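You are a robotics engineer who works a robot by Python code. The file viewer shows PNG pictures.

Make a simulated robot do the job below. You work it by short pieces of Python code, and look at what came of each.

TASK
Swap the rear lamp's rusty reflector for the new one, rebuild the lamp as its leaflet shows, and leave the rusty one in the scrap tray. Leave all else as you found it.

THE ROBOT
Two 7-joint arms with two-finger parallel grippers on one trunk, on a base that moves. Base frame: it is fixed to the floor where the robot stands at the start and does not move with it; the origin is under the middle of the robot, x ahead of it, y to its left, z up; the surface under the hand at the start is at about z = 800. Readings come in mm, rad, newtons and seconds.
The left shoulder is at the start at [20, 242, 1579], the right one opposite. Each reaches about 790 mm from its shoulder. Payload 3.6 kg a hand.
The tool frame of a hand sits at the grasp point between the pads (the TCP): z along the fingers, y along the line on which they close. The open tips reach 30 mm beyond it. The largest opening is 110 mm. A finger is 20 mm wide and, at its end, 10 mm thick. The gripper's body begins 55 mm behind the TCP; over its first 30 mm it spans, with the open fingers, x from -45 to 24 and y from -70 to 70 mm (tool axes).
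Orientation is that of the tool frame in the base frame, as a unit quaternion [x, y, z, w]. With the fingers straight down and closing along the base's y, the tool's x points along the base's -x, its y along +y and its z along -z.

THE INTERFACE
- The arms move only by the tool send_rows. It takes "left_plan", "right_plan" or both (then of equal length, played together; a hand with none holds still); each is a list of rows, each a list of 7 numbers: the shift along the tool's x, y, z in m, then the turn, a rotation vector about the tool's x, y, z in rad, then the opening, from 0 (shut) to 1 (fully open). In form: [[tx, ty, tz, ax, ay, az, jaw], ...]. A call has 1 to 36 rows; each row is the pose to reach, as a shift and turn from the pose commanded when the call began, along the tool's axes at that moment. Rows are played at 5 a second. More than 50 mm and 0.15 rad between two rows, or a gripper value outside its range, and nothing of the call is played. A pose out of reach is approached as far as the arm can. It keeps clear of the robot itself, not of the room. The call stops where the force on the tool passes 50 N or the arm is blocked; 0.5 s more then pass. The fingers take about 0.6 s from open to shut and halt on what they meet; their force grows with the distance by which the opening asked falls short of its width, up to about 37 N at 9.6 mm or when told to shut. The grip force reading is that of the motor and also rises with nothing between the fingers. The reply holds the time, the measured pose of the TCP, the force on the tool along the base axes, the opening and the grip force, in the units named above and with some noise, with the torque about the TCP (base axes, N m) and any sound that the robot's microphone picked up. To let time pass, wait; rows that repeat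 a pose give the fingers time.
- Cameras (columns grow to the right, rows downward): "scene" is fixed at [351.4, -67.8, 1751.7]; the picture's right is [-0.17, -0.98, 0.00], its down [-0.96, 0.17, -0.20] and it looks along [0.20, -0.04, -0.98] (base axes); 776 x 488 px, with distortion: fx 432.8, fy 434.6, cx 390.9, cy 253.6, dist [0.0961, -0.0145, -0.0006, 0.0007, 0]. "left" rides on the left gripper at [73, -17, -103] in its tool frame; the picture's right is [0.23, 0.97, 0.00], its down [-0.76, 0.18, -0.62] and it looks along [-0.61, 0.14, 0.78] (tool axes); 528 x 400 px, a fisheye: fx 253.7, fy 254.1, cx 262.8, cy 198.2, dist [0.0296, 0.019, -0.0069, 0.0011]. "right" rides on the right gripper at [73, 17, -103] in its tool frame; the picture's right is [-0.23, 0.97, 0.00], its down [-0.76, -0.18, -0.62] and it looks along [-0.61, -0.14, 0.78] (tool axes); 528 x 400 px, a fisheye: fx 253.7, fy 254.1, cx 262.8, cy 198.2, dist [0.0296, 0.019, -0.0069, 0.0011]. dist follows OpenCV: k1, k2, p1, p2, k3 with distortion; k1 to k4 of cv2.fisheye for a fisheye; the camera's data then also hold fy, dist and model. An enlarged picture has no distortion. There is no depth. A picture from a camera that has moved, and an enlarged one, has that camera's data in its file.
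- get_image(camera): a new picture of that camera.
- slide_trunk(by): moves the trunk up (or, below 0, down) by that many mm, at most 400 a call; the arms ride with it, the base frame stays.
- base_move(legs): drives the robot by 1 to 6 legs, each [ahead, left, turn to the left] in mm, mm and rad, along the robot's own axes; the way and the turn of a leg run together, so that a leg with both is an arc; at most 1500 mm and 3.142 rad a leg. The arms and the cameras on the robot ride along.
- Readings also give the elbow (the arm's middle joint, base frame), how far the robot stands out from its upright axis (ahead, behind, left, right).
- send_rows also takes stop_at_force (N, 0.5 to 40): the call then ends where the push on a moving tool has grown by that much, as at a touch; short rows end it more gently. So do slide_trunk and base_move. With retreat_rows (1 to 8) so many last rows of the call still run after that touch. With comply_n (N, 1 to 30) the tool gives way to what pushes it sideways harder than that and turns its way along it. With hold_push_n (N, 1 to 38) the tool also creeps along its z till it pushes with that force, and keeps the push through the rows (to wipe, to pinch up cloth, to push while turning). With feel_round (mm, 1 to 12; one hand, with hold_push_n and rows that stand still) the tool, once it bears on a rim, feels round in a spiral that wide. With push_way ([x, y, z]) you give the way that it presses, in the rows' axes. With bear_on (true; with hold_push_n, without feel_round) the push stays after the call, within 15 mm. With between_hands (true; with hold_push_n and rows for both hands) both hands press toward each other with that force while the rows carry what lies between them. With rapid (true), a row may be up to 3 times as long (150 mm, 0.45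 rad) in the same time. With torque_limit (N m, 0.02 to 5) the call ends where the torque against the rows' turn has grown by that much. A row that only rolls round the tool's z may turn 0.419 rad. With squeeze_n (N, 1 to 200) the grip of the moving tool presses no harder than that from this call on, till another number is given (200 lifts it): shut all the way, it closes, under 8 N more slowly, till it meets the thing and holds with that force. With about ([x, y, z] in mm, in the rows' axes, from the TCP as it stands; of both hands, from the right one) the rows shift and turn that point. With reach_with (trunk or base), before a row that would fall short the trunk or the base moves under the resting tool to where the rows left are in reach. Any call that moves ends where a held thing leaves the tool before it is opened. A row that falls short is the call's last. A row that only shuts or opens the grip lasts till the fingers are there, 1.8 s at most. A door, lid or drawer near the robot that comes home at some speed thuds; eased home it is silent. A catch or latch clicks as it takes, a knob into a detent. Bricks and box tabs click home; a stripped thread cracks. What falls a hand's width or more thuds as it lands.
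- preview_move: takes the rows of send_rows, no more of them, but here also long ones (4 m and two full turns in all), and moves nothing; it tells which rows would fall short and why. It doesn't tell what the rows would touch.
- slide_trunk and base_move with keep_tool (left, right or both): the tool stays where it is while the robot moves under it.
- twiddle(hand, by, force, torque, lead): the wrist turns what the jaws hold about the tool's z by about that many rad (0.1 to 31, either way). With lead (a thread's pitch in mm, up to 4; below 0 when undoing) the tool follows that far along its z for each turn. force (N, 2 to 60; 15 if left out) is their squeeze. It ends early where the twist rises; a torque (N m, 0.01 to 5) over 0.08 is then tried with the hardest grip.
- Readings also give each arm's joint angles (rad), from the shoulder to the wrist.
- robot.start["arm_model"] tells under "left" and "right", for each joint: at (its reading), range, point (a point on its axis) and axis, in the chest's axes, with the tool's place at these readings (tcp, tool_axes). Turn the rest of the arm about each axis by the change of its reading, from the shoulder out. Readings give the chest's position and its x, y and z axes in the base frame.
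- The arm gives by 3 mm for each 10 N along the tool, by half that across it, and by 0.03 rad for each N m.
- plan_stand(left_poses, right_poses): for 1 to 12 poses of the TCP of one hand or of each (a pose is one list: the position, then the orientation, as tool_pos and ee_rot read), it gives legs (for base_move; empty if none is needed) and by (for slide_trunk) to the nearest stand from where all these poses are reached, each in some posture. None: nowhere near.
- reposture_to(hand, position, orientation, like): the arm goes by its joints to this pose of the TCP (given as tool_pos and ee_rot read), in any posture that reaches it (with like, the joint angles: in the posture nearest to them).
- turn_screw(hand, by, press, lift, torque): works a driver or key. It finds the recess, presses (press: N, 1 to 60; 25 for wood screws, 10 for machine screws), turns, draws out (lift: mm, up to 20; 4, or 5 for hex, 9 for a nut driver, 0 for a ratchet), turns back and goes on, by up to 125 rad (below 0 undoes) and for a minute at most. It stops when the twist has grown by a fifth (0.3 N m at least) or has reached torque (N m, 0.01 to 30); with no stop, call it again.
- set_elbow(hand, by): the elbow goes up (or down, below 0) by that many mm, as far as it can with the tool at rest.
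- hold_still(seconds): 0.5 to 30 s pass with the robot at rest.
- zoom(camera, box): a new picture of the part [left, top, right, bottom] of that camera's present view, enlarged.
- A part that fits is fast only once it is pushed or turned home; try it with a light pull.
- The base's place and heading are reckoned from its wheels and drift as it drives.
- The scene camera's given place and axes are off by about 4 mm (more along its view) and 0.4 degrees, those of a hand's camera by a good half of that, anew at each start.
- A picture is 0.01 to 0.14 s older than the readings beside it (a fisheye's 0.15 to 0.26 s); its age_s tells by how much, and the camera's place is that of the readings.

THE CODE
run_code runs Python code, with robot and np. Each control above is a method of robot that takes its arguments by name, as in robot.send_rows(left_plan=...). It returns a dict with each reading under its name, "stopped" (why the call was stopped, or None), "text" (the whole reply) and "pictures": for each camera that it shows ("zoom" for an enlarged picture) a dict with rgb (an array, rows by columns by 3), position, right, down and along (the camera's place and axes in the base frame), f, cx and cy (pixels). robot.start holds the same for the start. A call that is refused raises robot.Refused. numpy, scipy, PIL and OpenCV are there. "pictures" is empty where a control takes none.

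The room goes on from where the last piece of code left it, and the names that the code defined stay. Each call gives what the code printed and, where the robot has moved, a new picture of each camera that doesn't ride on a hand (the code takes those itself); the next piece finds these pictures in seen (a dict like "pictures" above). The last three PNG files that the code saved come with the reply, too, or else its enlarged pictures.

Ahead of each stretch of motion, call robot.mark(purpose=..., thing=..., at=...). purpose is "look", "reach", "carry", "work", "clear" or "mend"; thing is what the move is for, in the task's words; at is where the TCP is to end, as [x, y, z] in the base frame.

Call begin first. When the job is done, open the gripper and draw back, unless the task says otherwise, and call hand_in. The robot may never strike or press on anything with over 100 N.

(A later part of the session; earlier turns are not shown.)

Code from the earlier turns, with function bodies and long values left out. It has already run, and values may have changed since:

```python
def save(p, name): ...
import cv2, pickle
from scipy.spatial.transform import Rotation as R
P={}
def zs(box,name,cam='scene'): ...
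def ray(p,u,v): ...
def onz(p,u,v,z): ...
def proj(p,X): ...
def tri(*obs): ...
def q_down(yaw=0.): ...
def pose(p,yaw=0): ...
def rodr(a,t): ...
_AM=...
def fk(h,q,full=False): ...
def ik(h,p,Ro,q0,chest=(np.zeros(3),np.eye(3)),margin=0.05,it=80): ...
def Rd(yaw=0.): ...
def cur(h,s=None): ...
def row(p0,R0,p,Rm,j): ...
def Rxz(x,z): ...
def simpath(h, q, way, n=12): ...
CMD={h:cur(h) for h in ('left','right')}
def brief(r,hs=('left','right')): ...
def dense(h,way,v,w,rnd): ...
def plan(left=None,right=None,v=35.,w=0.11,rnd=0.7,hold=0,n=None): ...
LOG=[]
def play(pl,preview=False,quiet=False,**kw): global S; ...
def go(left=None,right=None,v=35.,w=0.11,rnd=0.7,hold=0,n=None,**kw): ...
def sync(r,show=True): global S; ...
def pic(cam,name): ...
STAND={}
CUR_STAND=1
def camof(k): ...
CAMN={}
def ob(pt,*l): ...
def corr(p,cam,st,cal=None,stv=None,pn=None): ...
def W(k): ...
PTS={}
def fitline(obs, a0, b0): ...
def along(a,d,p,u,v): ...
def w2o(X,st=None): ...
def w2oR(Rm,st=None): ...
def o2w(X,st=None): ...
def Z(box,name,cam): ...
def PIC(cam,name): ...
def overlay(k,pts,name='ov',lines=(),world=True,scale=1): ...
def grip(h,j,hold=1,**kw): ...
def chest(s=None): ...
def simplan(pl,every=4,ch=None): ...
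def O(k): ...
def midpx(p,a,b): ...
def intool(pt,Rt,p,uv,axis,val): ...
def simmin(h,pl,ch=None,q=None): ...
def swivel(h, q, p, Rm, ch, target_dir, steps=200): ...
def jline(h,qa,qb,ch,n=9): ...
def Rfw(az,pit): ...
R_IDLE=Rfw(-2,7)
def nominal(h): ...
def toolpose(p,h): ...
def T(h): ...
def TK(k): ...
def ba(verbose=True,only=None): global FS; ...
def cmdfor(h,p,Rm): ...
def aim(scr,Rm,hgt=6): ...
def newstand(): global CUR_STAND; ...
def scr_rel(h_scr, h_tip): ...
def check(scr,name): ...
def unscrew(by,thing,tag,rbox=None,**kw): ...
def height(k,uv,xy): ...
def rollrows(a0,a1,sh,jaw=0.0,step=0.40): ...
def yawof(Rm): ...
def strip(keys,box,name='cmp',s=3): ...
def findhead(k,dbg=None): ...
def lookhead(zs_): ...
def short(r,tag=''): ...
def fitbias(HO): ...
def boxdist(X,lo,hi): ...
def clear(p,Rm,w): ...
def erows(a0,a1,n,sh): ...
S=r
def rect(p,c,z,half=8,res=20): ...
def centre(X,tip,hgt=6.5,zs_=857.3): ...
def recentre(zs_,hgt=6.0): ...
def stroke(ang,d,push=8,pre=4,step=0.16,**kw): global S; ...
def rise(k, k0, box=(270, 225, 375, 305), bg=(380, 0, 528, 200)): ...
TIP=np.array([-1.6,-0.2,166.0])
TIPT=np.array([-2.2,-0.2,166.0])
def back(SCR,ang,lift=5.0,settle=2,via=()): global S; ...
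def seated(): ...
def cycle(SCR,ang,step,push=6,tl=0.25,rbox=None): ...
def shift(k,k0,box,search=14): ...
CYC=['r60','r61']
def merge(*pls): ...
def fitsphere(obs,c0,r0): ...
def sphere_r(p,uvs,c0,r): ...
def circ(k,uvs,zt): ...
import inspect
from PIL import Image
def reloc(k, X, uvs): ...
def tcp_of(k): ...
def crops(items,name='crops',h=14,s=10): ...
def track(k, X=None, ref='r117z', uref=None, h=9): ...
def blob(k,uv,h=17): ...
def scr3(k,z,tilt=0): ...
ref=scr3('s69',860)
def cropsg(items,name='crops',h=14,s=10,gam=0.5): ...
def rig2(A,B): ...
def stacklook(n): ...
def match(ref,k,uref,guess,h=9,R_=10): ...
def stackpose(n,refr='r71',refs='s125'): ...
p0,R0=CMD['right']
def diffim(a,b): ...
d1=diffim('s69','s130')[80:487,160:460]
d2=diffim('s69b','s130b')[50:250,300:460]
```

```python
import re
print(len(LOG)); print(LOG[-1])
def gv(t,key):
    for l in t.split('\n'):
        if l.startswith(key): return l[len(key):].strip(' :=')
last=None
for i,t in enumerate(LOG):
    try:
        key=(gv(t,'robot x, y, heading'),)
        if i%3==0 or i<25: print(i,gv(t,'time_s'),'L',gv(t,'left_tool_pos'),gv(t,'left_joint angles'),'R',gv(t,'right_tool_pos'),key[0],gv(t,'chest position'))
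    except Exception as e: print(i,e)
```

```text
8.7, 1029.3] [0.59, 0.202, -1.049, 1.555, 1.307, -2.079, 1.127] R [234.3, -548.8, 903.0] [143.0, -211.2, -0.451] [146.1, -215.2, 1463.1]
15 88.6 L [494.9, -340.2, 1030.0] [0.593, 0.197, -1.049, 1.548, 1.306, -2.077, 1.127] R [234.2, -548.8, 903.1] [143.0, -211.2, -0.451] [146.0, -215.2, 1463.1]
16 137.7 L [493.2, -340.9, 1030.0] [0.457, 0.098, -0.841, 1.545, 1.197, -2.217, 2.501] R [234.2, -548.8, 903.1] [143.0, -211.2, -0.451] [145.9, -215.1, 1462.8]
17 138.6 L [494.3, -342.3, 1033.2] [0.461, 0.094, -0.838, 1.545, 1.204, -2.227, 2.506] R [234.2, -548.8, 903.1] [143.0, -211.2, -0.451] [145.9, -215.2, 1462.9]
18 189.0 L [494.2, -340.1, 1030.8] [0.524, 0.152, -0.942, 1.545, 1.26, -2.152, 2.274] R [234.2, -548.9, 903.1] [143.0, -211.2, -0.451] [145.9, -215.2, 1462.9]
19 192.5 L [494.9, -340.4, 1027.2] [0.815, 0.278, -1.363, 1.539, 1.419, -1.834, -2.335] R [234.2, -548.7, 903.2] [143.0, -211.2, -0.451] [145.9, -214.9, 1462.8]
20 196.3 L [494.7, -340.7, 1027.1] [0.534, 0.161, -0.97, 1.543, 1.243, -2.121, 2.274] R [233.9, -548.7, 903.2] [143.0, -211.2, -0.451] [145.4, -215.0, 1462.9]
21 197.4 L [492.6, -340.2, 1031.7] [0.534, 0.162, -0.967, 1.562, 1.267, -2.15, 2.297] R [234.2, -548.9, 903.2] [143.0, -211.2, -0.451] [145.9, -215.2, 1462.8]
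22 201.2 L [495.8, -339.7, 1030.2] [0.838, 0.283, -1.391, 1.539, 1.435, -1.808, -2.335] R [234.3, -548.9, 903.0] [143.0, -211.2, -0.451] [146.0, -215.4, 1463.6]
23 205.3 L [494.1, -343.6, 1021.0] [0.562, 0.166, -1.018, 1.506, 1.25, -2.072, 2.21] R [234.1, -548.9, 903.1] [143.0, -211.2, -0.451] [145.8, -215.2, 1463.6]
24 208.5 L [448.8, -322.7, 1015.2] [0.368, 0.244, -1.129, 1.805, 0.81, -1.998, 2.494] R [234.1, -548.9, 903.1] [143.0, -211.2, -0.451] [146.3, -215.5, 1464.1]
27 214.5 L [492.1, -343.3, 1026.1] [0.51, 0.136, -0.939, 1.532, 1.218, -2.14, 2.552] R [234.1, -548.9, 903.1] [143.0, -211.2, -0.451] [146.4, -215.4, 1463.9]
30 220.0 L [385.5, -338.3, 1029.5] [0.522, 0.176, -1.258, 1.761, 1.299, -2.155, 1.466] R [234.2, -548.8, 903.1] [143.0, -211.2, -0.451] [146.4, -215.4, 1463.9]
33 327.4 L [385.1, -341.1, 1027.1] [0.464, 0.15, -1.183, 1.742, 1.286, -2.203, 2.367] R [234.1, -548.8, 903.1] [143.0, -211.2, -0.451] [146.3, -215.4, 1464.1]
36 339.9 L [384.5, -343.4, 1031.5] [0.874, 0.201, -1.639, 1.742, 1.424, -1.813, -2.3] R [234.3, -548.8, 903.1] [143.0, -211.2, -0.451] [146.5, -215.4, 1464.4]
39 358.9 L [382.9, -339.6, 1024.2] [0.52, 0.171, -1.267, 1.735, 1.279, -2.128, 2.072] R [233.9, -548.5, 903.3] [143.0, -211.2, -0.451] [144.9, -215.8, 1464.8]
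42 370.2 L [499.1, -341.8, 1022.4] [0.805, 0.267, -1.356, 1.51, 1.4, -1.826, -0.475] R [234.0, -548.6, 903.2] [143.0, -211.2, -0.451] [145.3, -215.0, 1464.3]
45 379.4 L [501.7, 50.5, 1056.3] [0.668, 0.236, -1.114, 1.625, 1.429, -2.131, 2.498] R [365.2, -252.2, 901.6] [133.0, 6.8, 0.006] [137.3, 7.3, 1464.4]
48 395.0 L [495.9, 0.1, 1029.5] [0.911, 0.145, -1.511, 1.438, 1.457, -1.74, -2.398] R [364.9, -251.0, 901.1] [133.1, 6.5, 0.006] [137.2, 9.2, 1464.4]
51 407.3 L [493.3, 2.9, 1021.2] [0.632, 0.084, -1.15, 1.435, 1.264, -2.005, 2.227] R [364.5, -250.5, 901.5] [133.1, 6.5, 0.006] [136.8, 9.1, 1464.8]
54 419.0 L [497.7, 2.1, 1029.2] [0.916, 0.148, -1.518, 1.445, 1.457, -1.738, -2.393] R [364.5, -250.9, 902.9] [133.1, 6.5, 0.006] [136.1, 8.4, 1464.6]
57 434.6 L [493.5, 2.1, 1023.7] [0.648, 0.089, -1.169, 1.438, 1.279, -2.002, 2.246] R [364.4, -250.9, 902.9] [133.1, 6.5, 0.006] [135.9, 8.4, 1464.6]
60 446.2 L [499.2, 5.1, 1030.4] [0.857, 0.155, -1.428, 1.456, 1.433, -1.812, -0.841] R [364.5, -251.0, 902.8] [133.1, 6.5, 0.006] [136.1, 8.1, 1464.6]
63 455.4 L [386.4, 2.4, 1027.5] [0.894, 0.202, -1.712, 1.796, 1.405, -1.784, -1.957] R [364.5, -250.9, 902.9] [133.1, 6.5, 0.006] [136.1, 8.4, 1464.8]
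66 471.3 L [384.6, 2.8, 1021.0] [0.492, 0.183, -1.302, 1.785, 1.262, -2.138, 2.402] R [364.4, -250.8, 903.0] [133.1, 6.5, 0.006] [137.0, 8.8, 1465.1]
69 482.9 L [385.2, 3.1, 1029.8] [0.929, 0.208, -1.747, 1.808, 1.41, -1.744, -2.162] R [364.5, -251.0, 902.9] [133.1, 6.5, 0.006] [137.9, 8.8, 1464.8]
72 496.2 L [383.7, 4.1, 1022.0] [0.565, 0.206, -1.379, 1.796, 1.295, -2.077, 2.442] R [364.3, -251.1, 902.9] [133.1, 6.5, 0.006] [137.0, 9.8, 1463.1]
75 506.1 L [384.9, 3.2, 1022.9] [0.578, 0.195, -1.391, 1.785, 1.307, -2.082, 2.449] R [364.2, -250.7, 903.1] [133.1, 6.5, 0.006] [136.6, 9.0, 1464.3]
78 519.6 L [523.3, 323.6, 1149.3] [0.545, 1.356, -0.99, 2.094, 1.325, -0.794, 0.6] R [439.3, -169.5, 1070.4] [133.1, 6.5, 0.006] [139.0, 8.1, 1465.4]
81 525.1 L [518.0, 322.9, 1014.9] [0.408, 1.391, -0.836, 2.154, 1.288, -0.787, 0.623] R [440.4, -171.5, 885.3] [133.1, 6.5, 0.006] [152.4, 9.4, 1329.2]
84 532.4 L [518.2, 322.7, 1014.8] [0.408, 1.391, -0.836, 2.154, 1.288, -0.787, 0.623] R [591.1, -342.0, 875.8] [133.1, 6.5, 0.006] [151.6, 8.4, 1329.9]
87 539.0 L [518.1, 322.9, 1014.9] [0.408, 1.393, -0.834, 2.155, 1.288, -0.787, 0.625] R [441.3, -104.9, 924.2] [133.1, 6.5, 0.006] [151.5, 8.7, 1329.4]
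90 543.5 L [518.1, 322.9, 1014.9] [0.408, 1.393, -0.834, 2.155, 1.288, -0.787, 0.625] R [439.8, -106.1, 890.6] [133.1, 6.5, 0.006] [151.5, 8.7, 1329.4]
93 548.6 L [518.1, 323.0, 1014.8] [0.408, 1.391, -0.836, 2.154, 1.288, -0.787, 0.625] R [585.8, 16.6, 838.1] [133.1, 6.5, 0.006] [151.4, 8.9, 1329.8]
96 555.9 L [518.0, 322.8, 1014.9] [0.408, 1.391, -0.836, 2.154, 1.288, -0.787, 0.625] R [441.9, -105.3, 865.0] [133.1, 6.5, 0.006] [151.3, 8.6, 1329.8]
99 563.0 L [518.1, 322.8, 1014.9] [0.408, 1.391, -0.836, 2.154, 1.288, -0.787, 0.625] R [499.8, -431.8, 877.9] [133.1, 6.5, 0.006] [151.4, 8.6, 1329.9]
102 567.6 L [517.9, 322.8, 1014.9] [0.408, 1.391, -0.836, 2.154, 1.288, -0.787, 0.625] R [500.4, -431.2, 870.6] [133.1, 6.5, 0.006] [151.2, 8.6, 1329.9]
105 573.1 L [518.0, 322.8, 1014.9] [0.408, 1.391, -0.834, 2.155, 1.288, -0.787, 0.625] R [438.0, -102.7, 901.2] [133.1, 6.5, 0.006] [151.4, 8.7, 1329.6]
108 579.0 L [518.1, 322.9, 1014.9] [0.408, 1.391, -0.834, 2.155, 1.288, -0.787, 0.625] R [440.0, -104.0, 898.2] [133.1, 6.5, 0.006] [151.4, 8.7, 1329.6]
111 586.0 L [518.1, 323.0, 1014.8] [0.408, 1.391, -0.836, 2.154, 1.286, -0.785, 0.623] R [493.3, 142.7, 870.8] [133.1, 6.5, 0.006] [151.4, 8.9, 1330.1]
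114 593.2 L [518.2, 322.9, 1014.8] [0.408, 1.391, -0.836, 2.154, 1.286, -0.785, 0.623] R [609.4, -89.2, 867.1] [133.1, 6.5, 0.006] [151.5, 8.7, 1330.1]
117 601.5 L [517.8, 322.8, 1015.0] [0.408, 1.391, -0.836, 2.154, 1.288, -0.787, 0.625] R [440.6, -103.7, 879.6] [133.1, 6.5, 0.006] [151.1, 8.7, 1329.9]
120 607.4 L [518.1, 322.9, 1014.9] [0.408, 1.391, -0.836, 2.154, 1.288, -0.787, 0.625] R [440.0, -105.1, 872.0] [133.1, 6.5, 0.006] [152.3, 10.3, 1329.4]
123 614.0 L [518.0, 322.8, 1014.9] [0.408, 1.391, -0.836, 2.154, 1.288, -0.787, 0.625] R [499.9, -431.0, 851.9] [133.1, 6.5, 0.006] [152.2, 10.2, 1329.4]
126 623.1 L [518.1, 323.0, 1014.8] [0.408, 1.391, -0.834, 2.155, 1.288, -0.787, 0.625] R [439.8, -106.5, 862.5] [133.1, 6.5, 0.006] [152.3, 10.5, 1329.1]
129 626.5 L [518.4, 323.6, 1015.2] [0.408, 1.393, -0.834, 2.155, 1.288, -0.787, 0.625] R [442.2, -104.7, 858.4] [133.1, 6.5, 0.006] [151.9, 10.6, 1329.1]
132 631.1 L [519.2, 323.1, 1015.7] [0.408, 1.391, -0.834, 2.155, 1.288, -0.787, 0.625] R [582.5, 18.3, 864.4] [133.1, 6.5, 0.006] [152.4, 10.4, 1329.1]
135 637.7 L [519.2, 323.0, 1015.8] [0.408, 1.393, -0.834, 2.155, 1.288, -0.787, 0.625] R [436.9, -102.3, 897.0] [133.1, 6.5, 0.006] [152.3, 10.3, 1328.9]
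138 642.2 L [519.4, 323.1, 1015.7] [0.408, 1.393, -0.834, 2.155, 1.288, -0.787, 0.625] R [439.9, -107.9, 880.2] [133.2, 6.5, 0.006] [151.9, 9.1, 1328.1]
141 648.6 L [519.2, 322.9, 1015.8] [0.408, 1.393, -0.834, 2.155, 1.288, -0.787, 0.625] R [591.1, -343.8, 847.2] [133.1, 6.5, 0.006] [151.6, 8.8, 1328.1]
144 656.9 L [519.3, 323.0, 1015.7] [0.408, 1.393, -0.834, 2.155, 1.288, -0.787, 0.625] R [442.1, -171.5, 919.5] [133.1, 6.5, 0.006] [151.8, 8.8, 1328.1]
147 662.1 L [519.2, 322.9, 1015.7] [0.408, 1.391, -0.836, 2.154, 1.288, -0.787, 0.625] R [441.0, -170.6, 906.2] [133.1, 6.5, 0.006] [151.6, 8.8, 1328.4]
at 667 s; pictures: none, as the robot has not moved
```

```python
for i in list(range(0,15))+[43,44,45,46,76,77,78,79,80]:
    t=LOG[i]; print(i,gv(t,'time_s'),'L',gv(t,'left_tool_pos'),gv(t,'left_joint angles'),'R',gv(t,'right_tool_pos'),gv(t,'right_joint angles'),gv(t,'robot x, y, heading'),gv(t,'chest position'))
print(LOG[16]); print(LOG[18])
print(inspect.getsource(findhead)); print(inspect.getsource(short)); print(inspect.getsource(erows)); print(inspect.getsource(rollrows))
```

```text
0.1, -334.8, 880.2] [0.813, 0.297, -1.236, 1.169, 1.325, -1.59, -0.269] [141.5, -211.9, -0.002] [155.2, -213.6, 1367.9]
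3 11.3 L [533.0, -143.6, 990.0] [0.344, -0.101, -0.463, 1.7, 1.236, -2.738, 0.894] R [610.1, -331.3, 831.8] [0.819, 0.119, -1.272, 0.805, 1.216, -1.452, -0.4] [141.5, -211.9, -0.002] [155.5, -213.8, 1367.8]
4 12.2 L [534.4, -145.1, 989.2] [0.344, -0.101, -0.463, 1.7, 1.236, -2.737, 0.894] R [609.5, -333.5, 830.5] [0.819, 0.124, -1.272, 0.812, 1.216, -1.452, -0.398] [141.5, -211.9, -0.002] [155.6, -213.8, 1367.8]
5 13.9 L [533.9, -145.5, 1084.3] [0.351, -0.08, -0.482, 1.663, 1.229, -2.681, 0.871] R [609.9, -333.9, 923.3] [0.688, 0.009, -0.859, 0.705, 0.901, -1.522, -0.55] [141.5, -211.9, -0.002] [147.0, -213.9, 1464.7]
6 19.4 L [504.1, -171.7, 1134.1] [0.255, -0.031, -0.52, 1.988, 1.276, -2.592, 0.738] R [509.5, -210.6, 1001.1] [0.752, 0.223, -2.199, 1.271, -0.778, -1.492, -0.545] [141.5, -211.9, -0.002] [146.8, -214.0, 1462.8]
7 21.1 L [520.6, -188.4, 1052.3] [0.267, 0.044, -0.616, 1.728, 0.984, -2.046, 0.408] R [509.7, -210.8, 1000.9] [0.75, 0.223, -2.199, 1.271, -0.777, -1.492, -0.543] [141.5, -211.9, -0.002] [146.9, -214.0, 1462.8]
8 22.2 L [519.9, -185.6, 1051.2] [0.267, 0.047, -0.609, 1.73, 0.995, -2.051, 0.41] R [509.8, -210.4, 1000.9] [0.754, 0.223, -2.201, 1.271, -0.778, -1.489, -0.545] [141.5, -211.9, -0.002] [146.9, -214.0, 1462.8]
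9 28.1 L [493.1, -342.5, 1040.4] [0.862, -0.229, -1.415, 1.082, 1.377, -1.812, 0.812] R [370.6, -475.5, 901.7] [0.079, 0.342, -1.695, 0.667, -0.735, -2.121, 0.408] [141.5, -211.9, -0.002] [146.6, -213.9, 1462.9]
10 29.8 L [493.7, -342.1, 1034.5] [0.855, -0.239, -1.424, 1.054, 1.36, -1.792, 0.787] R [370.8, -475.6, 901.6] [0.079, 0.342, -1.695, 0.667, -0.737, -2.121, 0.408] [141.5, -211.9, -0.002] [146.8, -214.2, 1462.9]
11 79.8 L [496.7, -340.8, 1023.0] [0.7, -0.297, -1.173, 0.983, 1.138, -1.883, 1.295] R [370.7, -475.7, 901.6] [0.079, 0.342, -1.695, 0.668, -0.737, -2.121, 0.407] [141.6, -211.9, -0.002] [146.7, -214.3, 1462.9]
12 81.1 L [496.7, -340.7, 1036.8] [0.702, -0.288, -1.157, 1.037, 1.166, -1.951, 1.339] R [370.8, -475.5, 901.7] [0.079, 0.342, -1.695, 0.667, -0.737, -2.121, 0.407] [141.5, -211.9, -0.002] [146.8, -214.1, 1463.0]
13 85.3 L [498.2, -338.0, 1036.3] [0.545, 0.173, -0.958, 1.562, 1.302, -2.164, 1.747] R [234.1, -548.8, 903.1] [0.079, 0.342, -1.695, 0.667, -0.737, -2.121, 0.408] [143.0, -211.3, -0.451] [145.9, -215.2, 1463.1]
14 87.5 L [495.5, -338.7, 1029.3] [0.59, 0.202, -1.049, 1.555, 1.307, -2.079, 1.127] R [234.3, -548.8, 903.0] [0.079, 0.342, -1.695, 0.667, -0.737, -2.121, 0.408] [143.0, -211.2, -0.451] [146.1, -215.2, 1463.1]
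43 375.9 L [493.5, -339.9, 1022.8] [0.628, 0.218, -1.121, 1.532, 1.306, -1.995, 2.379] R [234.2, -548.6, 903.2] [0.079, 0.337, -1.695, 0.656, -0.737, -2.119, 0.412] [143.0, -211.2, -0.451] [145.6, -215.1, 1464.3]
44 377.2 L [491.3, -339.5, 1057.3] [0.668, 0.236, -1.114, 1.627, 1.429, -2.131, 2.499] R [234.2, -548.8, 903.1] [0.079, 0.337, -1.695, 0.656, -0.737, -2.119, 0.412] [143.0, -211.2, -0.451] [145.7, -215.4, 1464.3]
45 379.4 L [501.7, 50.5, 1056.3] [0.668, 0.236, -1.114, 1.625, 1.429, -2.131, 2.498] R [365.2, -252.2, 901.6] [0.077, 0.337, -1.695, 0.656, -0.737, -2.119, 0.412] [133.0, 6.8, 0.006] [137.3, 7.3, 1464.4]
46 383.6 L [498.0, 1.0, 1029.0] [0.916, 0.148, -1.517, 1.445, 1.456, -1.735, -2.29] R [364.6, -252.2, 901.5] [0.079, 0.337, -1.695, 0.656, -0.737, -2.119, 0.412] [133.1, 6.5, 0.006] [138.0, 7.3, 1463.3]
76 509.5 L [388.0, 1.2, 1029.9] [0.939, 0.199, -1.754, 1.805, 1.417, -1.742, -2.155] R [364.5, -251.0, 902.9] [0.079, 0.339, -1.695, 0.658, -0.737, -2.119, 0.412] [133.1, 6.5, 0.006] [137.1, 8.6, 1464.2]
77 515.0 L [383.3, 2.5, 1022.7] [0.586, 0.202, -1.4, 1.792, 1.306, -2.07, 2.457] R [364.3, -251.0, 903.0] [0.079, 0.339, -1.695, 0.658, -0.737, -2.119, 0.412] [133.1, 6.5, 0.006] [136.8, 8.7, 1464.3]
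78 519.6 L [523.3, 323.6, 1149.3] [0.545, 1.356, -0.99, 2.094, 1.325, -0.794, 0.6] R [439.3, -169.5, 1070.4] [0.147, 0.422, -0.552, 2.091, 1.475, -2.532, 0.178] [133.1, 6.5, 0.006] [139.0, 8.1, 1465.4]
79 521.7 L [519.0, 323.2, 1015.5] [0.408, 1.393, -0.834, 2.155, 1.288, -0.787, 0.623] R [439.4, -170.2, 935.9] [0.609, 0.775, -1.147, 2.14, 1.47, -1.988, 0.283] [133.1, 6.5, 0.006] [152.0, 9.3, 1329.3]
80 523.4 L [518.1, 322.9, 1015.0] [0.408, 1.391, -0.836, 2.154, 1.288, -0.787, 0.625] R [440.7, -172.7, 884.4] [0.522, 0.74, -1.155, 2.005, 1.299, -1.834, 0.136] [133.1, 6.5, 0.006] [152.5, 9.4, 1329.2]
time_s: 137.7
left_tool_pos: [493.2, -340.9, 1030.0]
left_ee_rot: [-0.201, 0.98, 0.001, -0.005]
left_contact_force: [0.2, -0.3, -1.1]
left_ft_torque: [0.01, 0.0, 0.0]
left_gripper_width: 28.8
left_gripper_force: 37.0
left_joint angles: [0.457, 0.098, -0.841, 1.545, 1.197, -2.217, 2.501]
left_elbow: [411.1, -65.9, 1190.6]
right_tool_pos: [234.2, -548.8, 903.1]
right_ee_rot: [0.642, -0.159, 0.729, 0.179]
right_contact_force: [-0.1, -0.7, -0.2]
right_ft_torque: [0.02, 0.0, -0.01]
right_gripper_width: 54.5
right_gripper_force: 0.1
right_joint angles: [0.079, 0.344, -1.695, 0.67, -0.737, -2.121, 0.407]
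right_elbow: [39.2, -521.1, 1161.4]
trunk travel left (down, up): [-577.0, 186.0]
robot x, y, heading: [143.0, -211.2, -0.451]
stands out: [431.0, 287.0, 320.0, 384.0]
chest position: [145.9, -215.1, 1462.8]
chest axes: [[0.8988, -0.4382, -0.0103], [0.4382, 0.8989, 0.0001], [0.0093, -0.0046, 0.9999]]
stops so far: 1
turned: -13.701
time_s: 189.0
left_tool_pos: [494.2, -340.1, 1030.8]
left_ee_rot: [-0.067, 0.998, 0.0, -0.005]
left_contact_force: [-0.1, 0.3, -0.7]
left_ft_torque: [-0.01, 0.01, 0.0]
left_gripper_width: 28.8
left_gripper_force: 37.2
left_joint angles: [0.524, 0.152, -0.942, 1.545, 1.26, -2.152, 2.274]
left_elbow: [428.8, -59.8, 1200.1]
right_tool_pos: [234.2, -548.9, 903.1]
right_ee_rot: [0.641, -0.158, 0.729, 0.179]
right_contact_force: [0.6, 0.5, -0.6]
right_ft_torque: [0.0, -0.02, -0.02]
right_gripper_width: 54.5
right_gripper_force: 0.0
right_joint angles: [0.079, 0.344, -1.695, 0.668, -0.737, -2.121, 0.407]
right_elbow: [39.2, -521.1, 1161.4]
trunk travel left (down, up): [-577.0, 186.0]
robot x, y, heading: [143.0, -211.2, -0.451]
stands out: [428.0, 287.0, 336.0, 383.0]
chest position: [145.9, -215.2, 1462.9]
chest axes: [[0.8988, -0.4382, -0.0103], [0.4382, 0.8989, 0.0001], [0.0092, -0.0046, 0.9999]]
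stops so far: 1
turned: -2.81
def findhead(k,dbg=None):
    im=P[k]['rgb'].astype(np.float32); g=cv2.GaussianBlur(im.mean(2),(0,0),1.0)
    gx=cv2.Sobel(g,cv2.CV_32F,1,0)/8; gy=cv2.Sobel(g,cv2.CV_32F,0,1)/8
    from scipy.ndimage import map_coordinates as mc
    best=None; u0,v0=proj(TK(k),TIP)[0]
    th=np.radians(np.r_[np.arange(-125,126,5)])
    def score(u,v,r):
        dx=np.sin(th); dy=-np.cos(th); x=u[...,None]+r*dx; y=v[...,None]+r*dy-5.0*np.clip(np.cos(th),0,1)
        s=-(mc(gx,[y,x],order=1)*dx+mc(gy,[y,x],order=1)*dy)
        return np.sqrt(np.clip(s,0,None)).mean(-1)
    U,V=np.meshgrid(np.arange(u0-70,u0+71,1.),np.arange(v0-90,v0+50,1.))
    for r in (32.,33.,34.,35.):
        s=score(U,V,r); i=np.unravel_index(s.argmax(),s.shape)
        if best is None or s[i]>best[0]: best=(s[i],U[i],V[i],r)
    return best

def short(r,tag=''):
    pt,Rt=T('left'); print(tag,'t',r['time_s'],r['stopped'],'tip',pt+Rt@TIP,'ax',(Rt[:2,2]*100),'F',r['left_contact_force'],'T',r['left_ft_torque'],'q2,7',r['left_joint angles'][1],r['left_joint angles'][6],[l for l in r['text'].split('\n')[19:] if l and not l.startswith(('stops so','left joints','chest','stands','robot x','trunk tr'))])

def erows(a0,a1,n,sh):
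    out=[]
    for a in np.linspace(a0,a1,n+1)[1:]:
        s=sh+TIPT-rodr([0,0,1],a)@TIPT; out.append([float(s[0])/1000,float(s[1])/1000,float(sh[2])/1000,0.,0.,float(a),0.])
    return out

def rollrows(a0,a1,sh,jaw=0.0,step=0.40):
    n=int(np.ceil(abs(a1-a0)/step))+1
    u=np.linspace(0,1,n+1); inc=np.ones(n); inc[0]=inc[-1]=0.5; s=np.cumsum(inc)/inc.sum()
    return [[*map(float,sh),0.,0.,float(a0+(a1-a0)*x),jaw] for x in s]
at 667 s; pictures: none, as the robot has not moved
```

```python
print(_AM['left']['rg'].T); print(_AM['right']['rg'].T)
def chs(x,y,hd,z):
    pitch=0.0508 if z<1400 else 0.01
    Rz=R.from_euler('z',hd).as_matrix(); off=(18.5 if z<1400 else 4)
    return np.array([x,y,0])+Rz@[off,2,0]+[0,0,z], Rz@R.from_euler('y',pitch).as_matrix()
def elb(h,q,c): return (c[1]@fk(h,q,True)[2][3]+c[0]).round()
q0=np.array(S['left_joint angles'])
for z in (1329,1464):
  for nm,st in (('FL',(133,6.5,0.006)),('NL',(133,6.5,0.006)),('FR',(143,-211,-0.451)),('NR',(143,-211,-0.451))):
    c=chs(*st,z); q=np.array([0.75,0.2,-1.3,1.6,1.35,-1.9,0.])
    X=PTS[nm].copy(); X[2]=857+166
    q,e,er=ik('left',X,Rd(st[2]-0.0),q,c,margin=0.03); print(z,nm,q,elb('left',q,c),round(e,1))
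```

```text
[[-1.15 -0.4  -2.57  0.03 -2.86 -2.86 -3.  ]
 [ 2.97  2.57  2.57  2.51  2.86  2.86  3.  ]]
[[-1.15 -0.4  -2.57  0.03 -2.86 -2.86 -3.  ]
 [ 2.97  2.57  2.57  2.51  2.86  2.86  3.  ]]
1329 FL [ 1.02  0.17 -1.29  1.77  1.84 -2.29  2.27] [ 431.  278. 1157.] 0.0
1329 NL [ 1.01  0.19 -1.47  2.11  1.89 -2.33  2.67] [ 426.  282. 1151.] 0.0
1329 FR [ 1.01  0.29 -1.26  1.83  1.85 -2.27  2.21] [ 542.  -64. 1160.] 0.0
1329 NR [ 1.01  0.17 -1.44  2.02  1.88 -2.32  2.6 ] [ 526.  -99. 1152.] 0.0
1464 FL [ 0.6   0.07 -1.11  1.44  1.24 -2.04  1.76] [ 341.  247. 1212.] 0.0
1464 NL [ 0.42  0.16 -1.21  1.79  1.23 -2.22  2.06] [ 287.  273. 1181.] 0.0
1464 FR [ 0.61  0.17 -1.08  1.5   1.28 -2.03  1.71] [ 451.  -57. 1214.] 0.0
1464 NR [ 0.45  0.12 -1.19  1.71  1.23 -2.19  2.01] [ 405.  -56. 1186.] 0.0
at 667 s; pictures: none, as the robot has not moved
```

```python
p0,R0=CMD['right']
robot.mark(purpose='clear',thing='frame with gasket and middle lens',at=[440,-171,1021])
r=play({'right':[(p0+[0,0,-0.4],R0,0.0),(p0+[0,0,-0.4],R0,0.93)]},quiet=True); print(r['right_gripper_width'],r['right_contact_force'])
r=robot.slide_trunk(by=135); sync(r)
Z([335,262,420,345],'s131','scene'); Z([470,235,545,330],'s131b','scene')
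PIC('right','r131')
```

```text
102.2 [-0.2, 0.4, -1.1]
t 670.3 stopped: None
  left [ 518.3  324.5 1149.3] dp [0. 0. 0.] dr(mrad) [0. 0. 0.] F [1.3, 0.5, -1.3] T [0.02, 0.0, -0.01] w 31.9 gf 36.9
     q [ 0.37  1.34 -0.79  2.1   1.33 -0.84  0.58] elbow [205.2, 549.1, 1386.3]
  right [ 440.5 -172.2 1021.4] dp [0. 0. 0.] dr(mrad) [0. 0. 0.] F [-0.7, 0.3, -0.2] T [0.01, -0.01, 0.0] w 102.2 gf 0.0
     q [ 0.62  0.75 -1.29  1.96  1.33 -1.74  0.12] elbow [307.2, -421.7, 1266.4]
  base [133.1, 6.5, 0.006] out [419.0, 317.0, 613.0, 502.0] chest [138.0, 9.7, 1465.0] [0.9999, 0.007, -0.0105]
  >> stops so far: 1
at 670 s; pictures: scene, s131.png, s131b.png, r131.png
```

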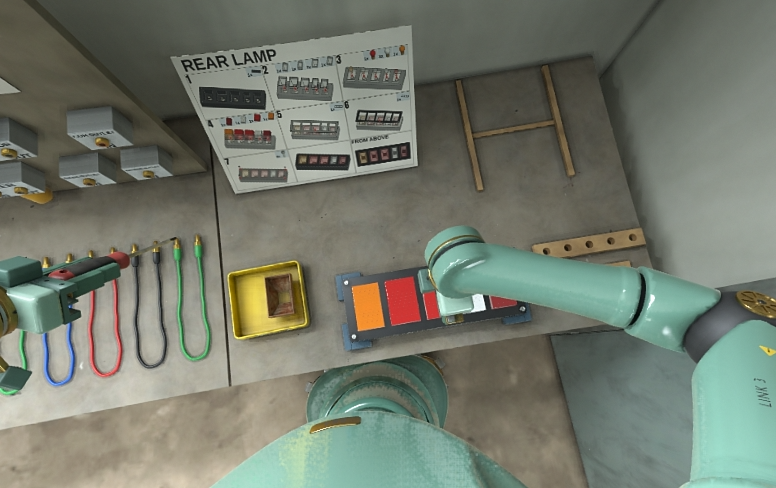

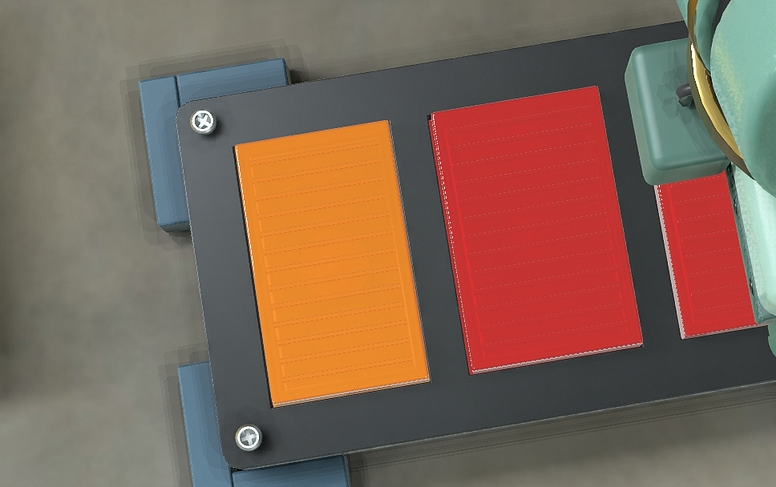

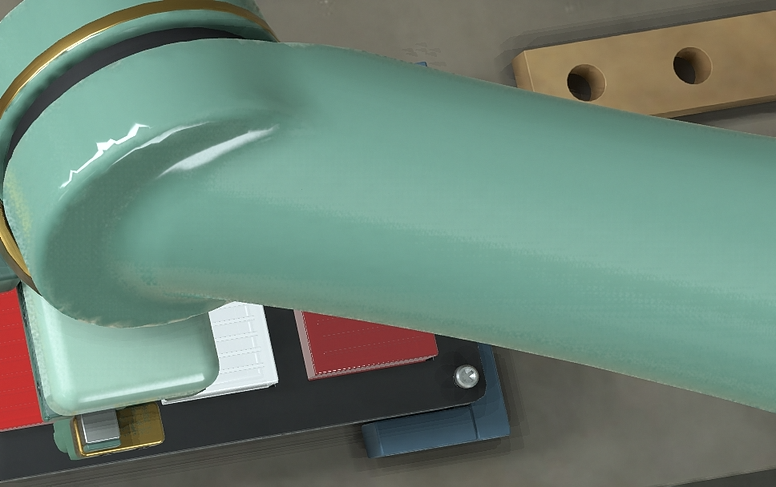

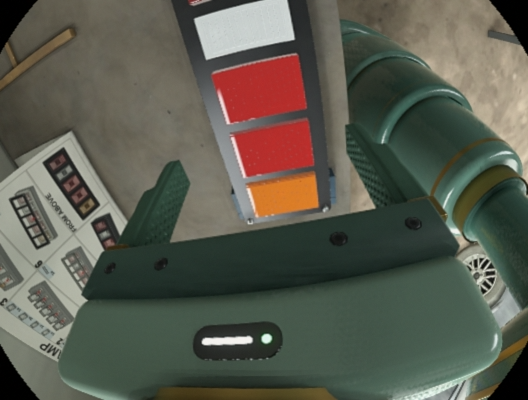

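```python
pI=np.array([364.5,-251,903.]); RI=w2oR(R_IDLE)
print(LOG[76].split('\n')[10])
RI=R.from_quat(eval(gv(LOG[76],'right_ee_rot'))).as_matrix(); print(RI)
from scipy.spatial.transform import Slerp
def sl(Ra,Rb,t): return Slerp([0,1],R.from_matrix([Ra,Rb]))(t).as_matrix()
p0,R0=CMD['right']
wr=[(np.array([415,-240,1000.]),sl(R0,RI,0.45),0.5,1),(np.array([380,-251,945.]),sl(R0,RI,0.85),0.5,1),(pI,RI,0.5,0.8)]
FLo=w2o(np.array([494.5,1.3,860.])); print(FLo)
Rf=Rd(0.62)
pf=FLo+[0,0,9]-Rf@TIPT
wl=[(pf+[3,25,45],Rf,0,1),(pf,Rf,0,0.5)]
pl=plan(left=wl,right=wr,v=32,w=0.115,hold=2)
simplan(pl,every=3); play(pl,preview=True)
print([ (x[0]+x[1]@TIP).round() for x in pl['left']][::2])
```

```text
right_tool_pos: [364.5, -251.0, 902.9]
[[-0.13 -0.02  0.99]
 [ 0.   -1.   -0.02]
 [ 0.99 -0.    0.13]]
[495.55   3.06 860.  ]
left 0 [ 518.  321. 1148.] [ 0.37  1.33 -0.8   2.11  1.32 -0.86  0.62] el [ 206.  550. 1383.] 0.0
left 3 [ 515.  276. 1138.] [ 0.43  1.15 -0.83  2.17  1.2  -1.18  1.04] el [ 231.  529. 1339.] 0.0
left 6 [ 511.  222. 1126.] [ 0.51  0.93 -0.91  2.17  1.19 -1.54  1.46] el [ 268.  488. 1293.] 0.0
left 9 [ 507.  168. 1113.] [ 0.59  0.7  -1.01  2.1   1.26 -1.84  1.84] el [ 307.  435. 1261.] 0.0
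left 12 [ 503.  114. 1100.] [ 0.65  0.5  -1.08  1.96  1.36 -2.05  2.17] el [ 338.  379. 1244.] 0.0
left 15 [ 499.   59. 1087.] [ 0.7   0.3  -1.14  1.77  1.46 -2.17  2.45] el [ 360.  320. 1238.] 0.0
left 18 [ 496.   20. 1066.] [ 0.71  0.16 -1.16  1.59  1.44 -2.15  2.53] el [ 365.  277. 1233.] 0.0
left 21 [ 494.    3. 1037.] [ 0.67  0.1  -1.18  1.48  1.33 -2.04  2.44] el [ 357.  258. 1225.] 0.0
left 24 [ 494.    2. 1035.] [ 0.67  0.1  -1.18  1.47  1.32 -2.03  2.44] el [ 357.  257. 1224.] 0.0
right 0 [ 440. -174. 1021.] [ 0.62  0.75 -1.3   1.97  1.31 -1.75  0.12] el [ 308. -424. 1268.] 0.0
right 3 [ 432. -194. 1014.] [ 0.59  0.77 -1.4   2.05  1.05 -1.86  0.16] el [ 298. -427. 1263.] 0.0
right 6 [ 424. -217. 1007.] [ 0.53  0.78 -1.53  2.08  0.73 -1.97  0.17] el [ 283. -430. 1256.] 0.0
right 9 [ 415. -238.  999.] [ 0.49  0.78 -1.69  2.02  0.39 -2.03  0.18] el [ 269. -431. 1250.] 0.0
right 12 [ 402. -244.  979.] [ 0.44  0.72 -1.84  1.84  0.1  -2.12  0.23] el [ 259. -415. 1231.] 0.0
right 15 [ 388. -248.  958.] [ 0.38  0.63 -1.95  1.56 -0.12 -2.21  0.29] el [ 246. -393. 1211.] 0.0
right 18 [ 376. -251.  933.] [ 0.3   0.51 -2.01  1.2  -0.26 -2.28  0.39] el [ 229. -362. 1189.] 0.0
right 21 [ 365. -251.  905.] [ 0.19  0.34 -2.02  0.72 -0.33 -2.29  0.52] el [ 201. -310. 1165.] 0.0
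right 24 [ 364. -251.  903.] [ 0.17  0.31 -2.02  0.66 -0.34 -2.28  0.54] el [ 197. -303. 1162.] 0.0
25 rows every row is in reach
[array([ 594.,  263., 1013.]), array([ 589.,  244., 1002.]), array([581., 218., 987.]), array([571., 191., 974.]), array([560., 163., 961.]), array([547., 134., 948.]), array([534., 105., 937.]), array([519.,  74., 927.]), array([505.,  42., 917.]), array([497.,  20., 900.]), array([496.,   8., 878.]), array([495.,   3., 869.]), array([495.,   3., 869.])]
at 670 s; pictures: scene
```

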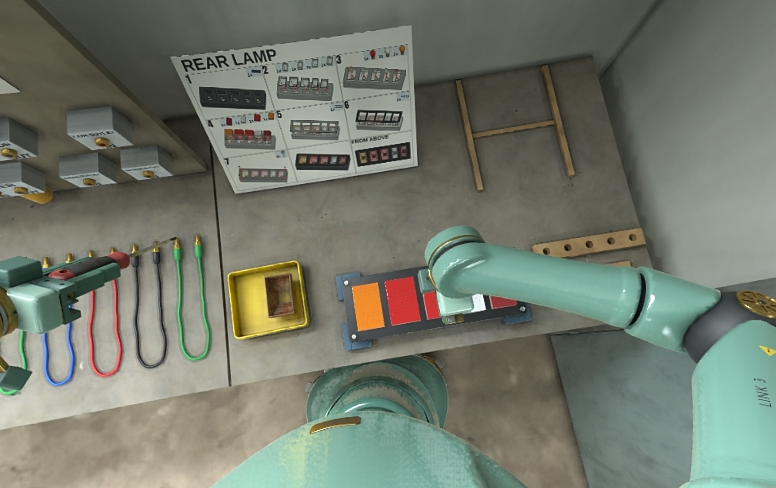

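```python
robot.mark(purpose='reach',thing='far left screw',at=list(pf))
r=play(pl)
X,tip,s,k=lookhead(860.); print(X,tip,X-tip,s); save(P[k],'h.png')
PIC('right','r132')
print(proj(W('r132'),[[494.5,1.3,859],[384.5,2,859],[492.9,-343.9,859],[383.2,-343.6,859]]))
```

```text
t 676.2 stopped: None
  left [ 494.3    0.3 1035. ] dp [ 0.66 -1.65  0.  ] dr(mrad) [-2. -1. -2.] F [0.4, 0.9, -0.7] T [0.02, 0.01, 0.0] w 31.8 gf 36.9
     q [ 0.68  0.1  -1.2   1.48  1.33 -2.02  2.44] elbow [360.4, 257.0, 1228.0]
  right [ 363.3 -250.8  901.7] dp [-1.2  0.2 -1.3] dr(mrad) [ 0.  3. -6.] F [-0.5, 0.3, 0.4] T [0.06, -0.01, 0.0] w 55.0 gf 0.0
     q [ 0.17  0.3  -2.02  0.65 -0.34 -2.28  0.54] elbow [196.7, -303.8, 1161.4]
  base [133.1, 6.5, 0.006] out [416.0, 317.0, 314.0, 382.0] chest [137.6, 9.3, 1465.2] [0.9999, 0.007, -0.0102]
  >> left joints allow a turn about the tool's z of: [5.411, -0.698]
  >> right joints allow a turn about the tool's z of: [2.618, -3.84]
  >> stops so far: 1
[494.95   3.83 860.  ] [494.84   2.32 869.66] [ 0.1   1.5  -9.66] 2.8842429211844878
[[ 90.15 203.41]
 [ 40.79 258.39]
 [358.12 143.87]
 [406.16 197.17]]
at 676 s; pictures: scene, h.png, r132.png
```

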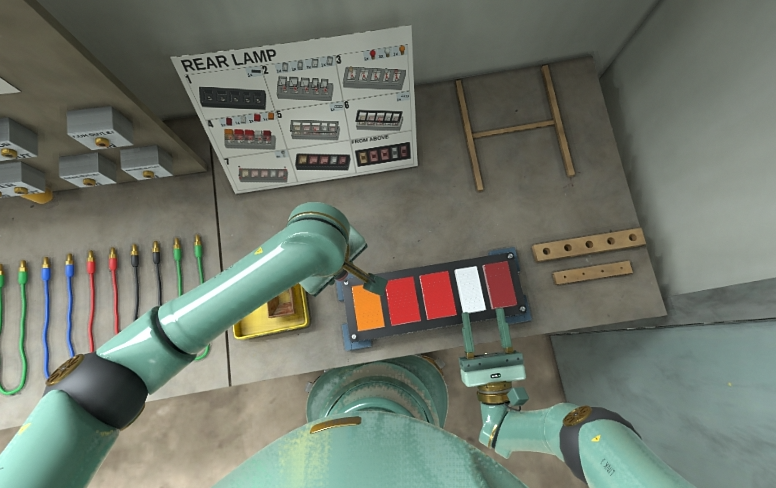

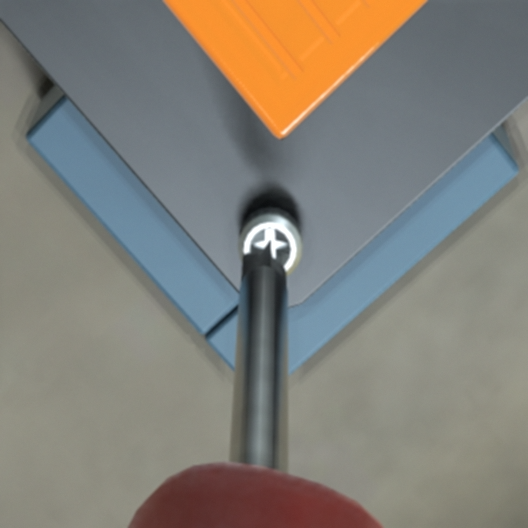

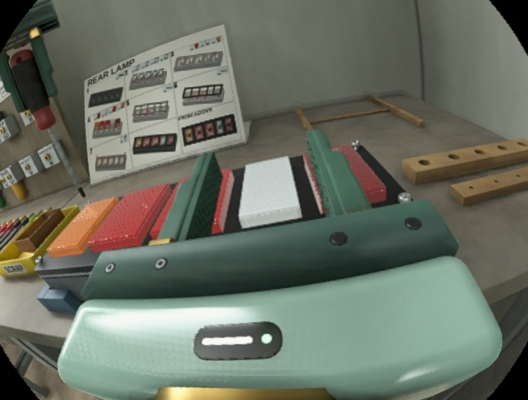

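```python
BX={'FL':[68,178,112,222],'NL':[20,236,64,280],'FR':[336,122,380,166],'NR':[384,175,428,219]}
for n in BX: Z(BX[n],'v0'+n,'right')
Image.fromarray(np.vstack([np.hstack([P['v0FL']['rgb'],P['v0NL']['rgb']]),np.hstack([P['v0FR']['rgb'],P['v0NR']['rgb']])])).save('cmp.png')
print(CYC[-12:])
Image.fromarray(np.hstack([P[k]['rgb'] for k in (CYC[-1],CYC[-6],CYC[-8])])).save('old.png')
```

```text
['r60', 'r61', 'c29', 'c31', 'c33', 'c35', 'r62', 'c41']
at 676 s; pictures: v0NR.png, cmp.png, old.png
```

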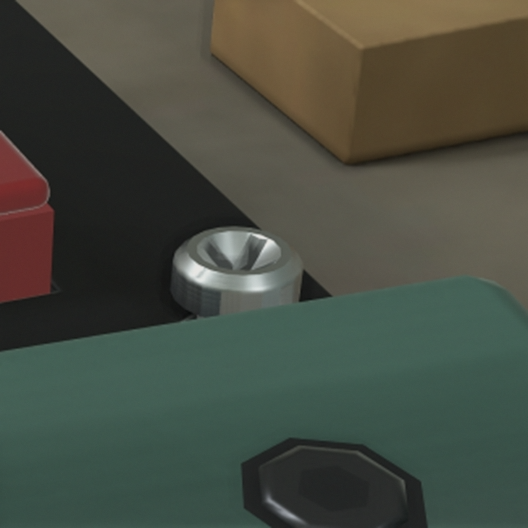

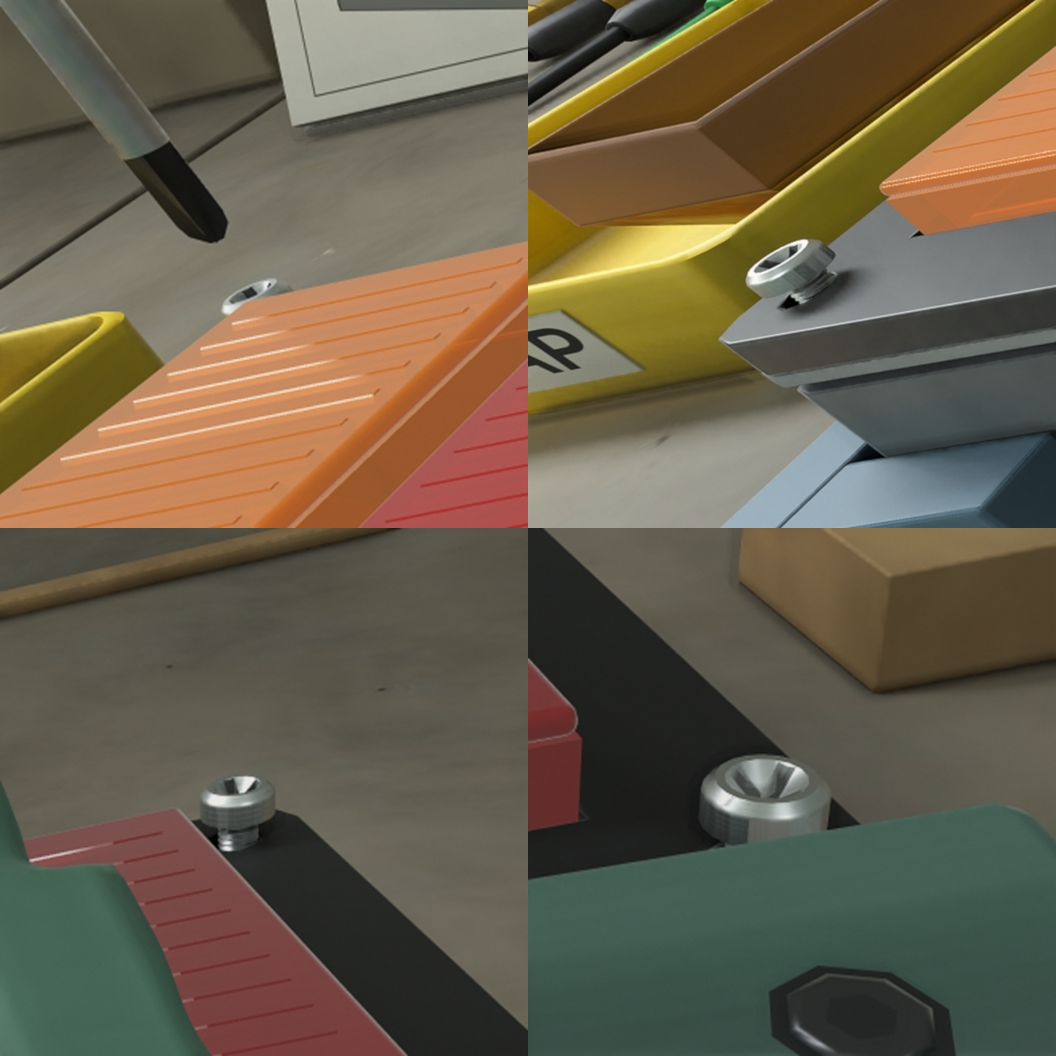

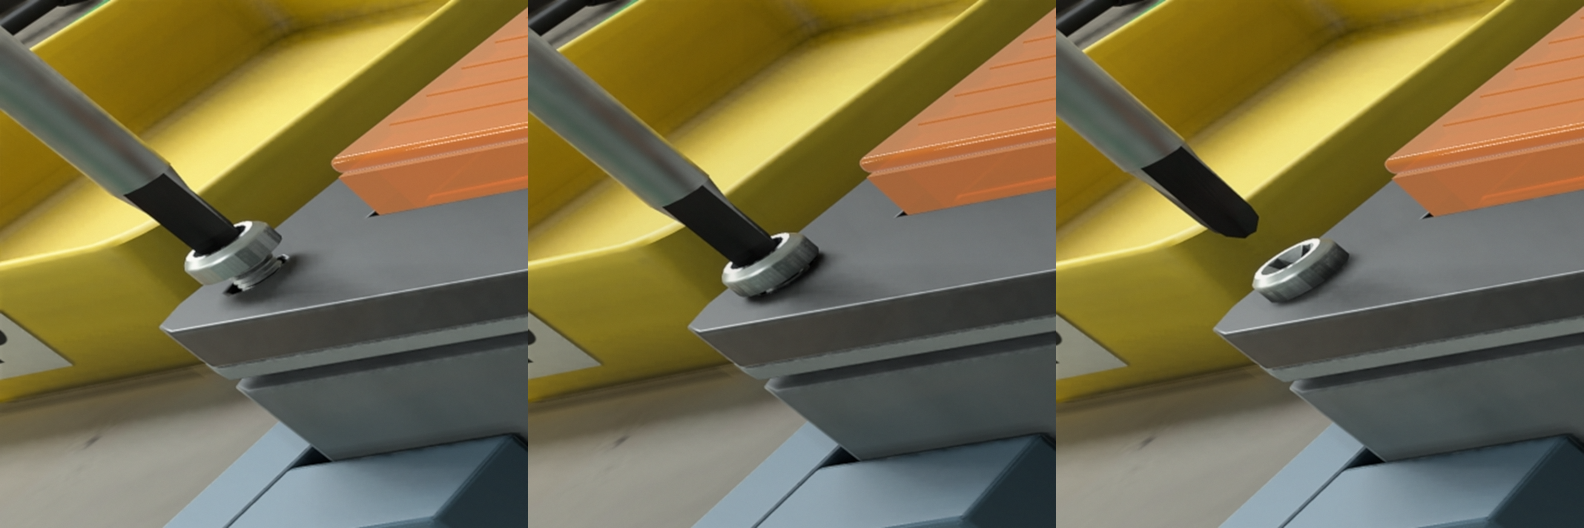

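```python
robot.mark(purpose='work',thing='far left screw',at=list(pf-[0,0,13]))
X,tip=centre(X,tip,5.0,860.)
assert np.linalg.norm((X-tip)[:2])<2
r=stroke(4.712,X-tip,step=0.16,pre=3,push=6,torque_limit=0.25)
k,uv=seated(); print(uv); save(P[k],'h.png')
VS=[]
def side(n):
    k='v%d%s'%(len(VS)+1,n); P[k]=robot.zoom(camera='right',box=BX[n])['pictures']['zoom']; CAMN[k]='right'; STAND[k]=CUR_STAND; VS.append(k); return k
k=side('FL'); save(P[k],'v.png')
```

```text
[494.79   3.42 860.  ] [496.01   3.52 864.5 ] [-1.22 -0.1  -4.5 ] 3.0
turn t 684.2 None tip [495.69   4.69 856.05] ax [0.   1.05] F [0.8, 1.2, 3.9] T [0.16, -0.11, 0.03] q2,7 0.136 -2.25 []
(265, 257)
at 684 s; pictures: scene, h.png, v.png
```

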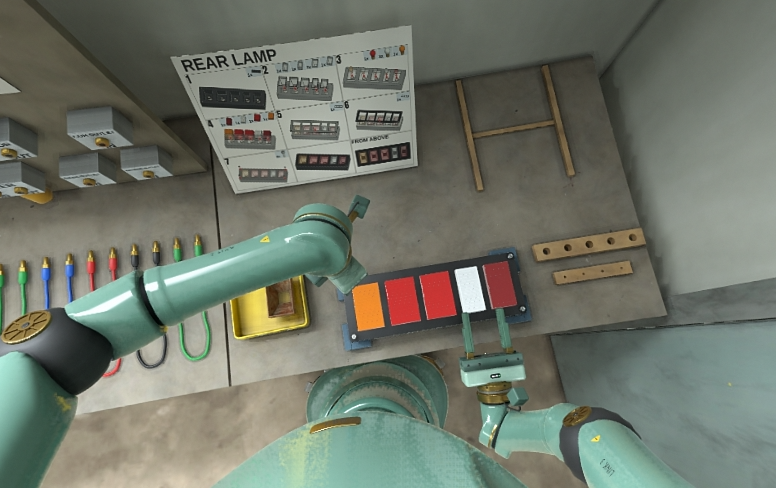

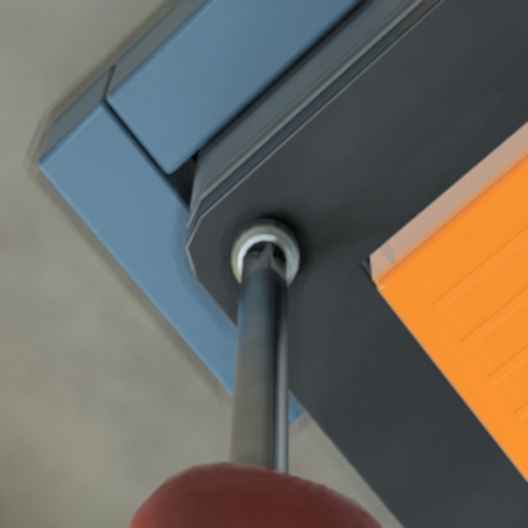

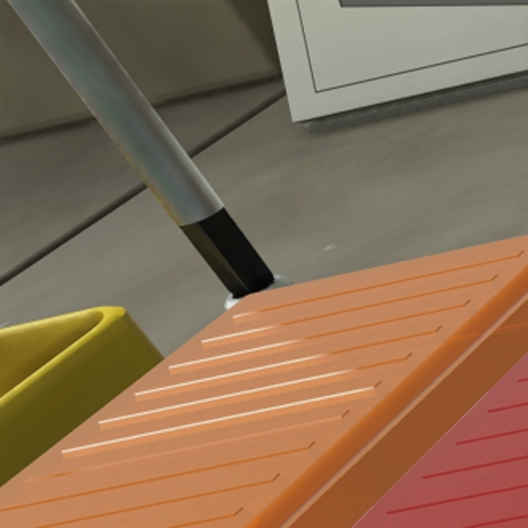

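```python
SCR=np.array([494.9,3.5,859.5])
for i in range(2):
    SCR[2]=859.5-0.5*i
    ok=cycle(SCR,4.712,0.16); side('FL')
    if not ok: break
Image.fromarray(np.hstack([cv2.resize(P[k]['rgb'][190:340,160:320],None,fx=3,fy=3,interpolation=cv2.INTER_CUBIC) for k in VS[-3:]])).save('v.png')
```

```text
look [497.09   4.21 859.5 ] [-0.54  1.49 -3.72] 2.8
at 688 s; pictures: scene, h.png, v.png
```

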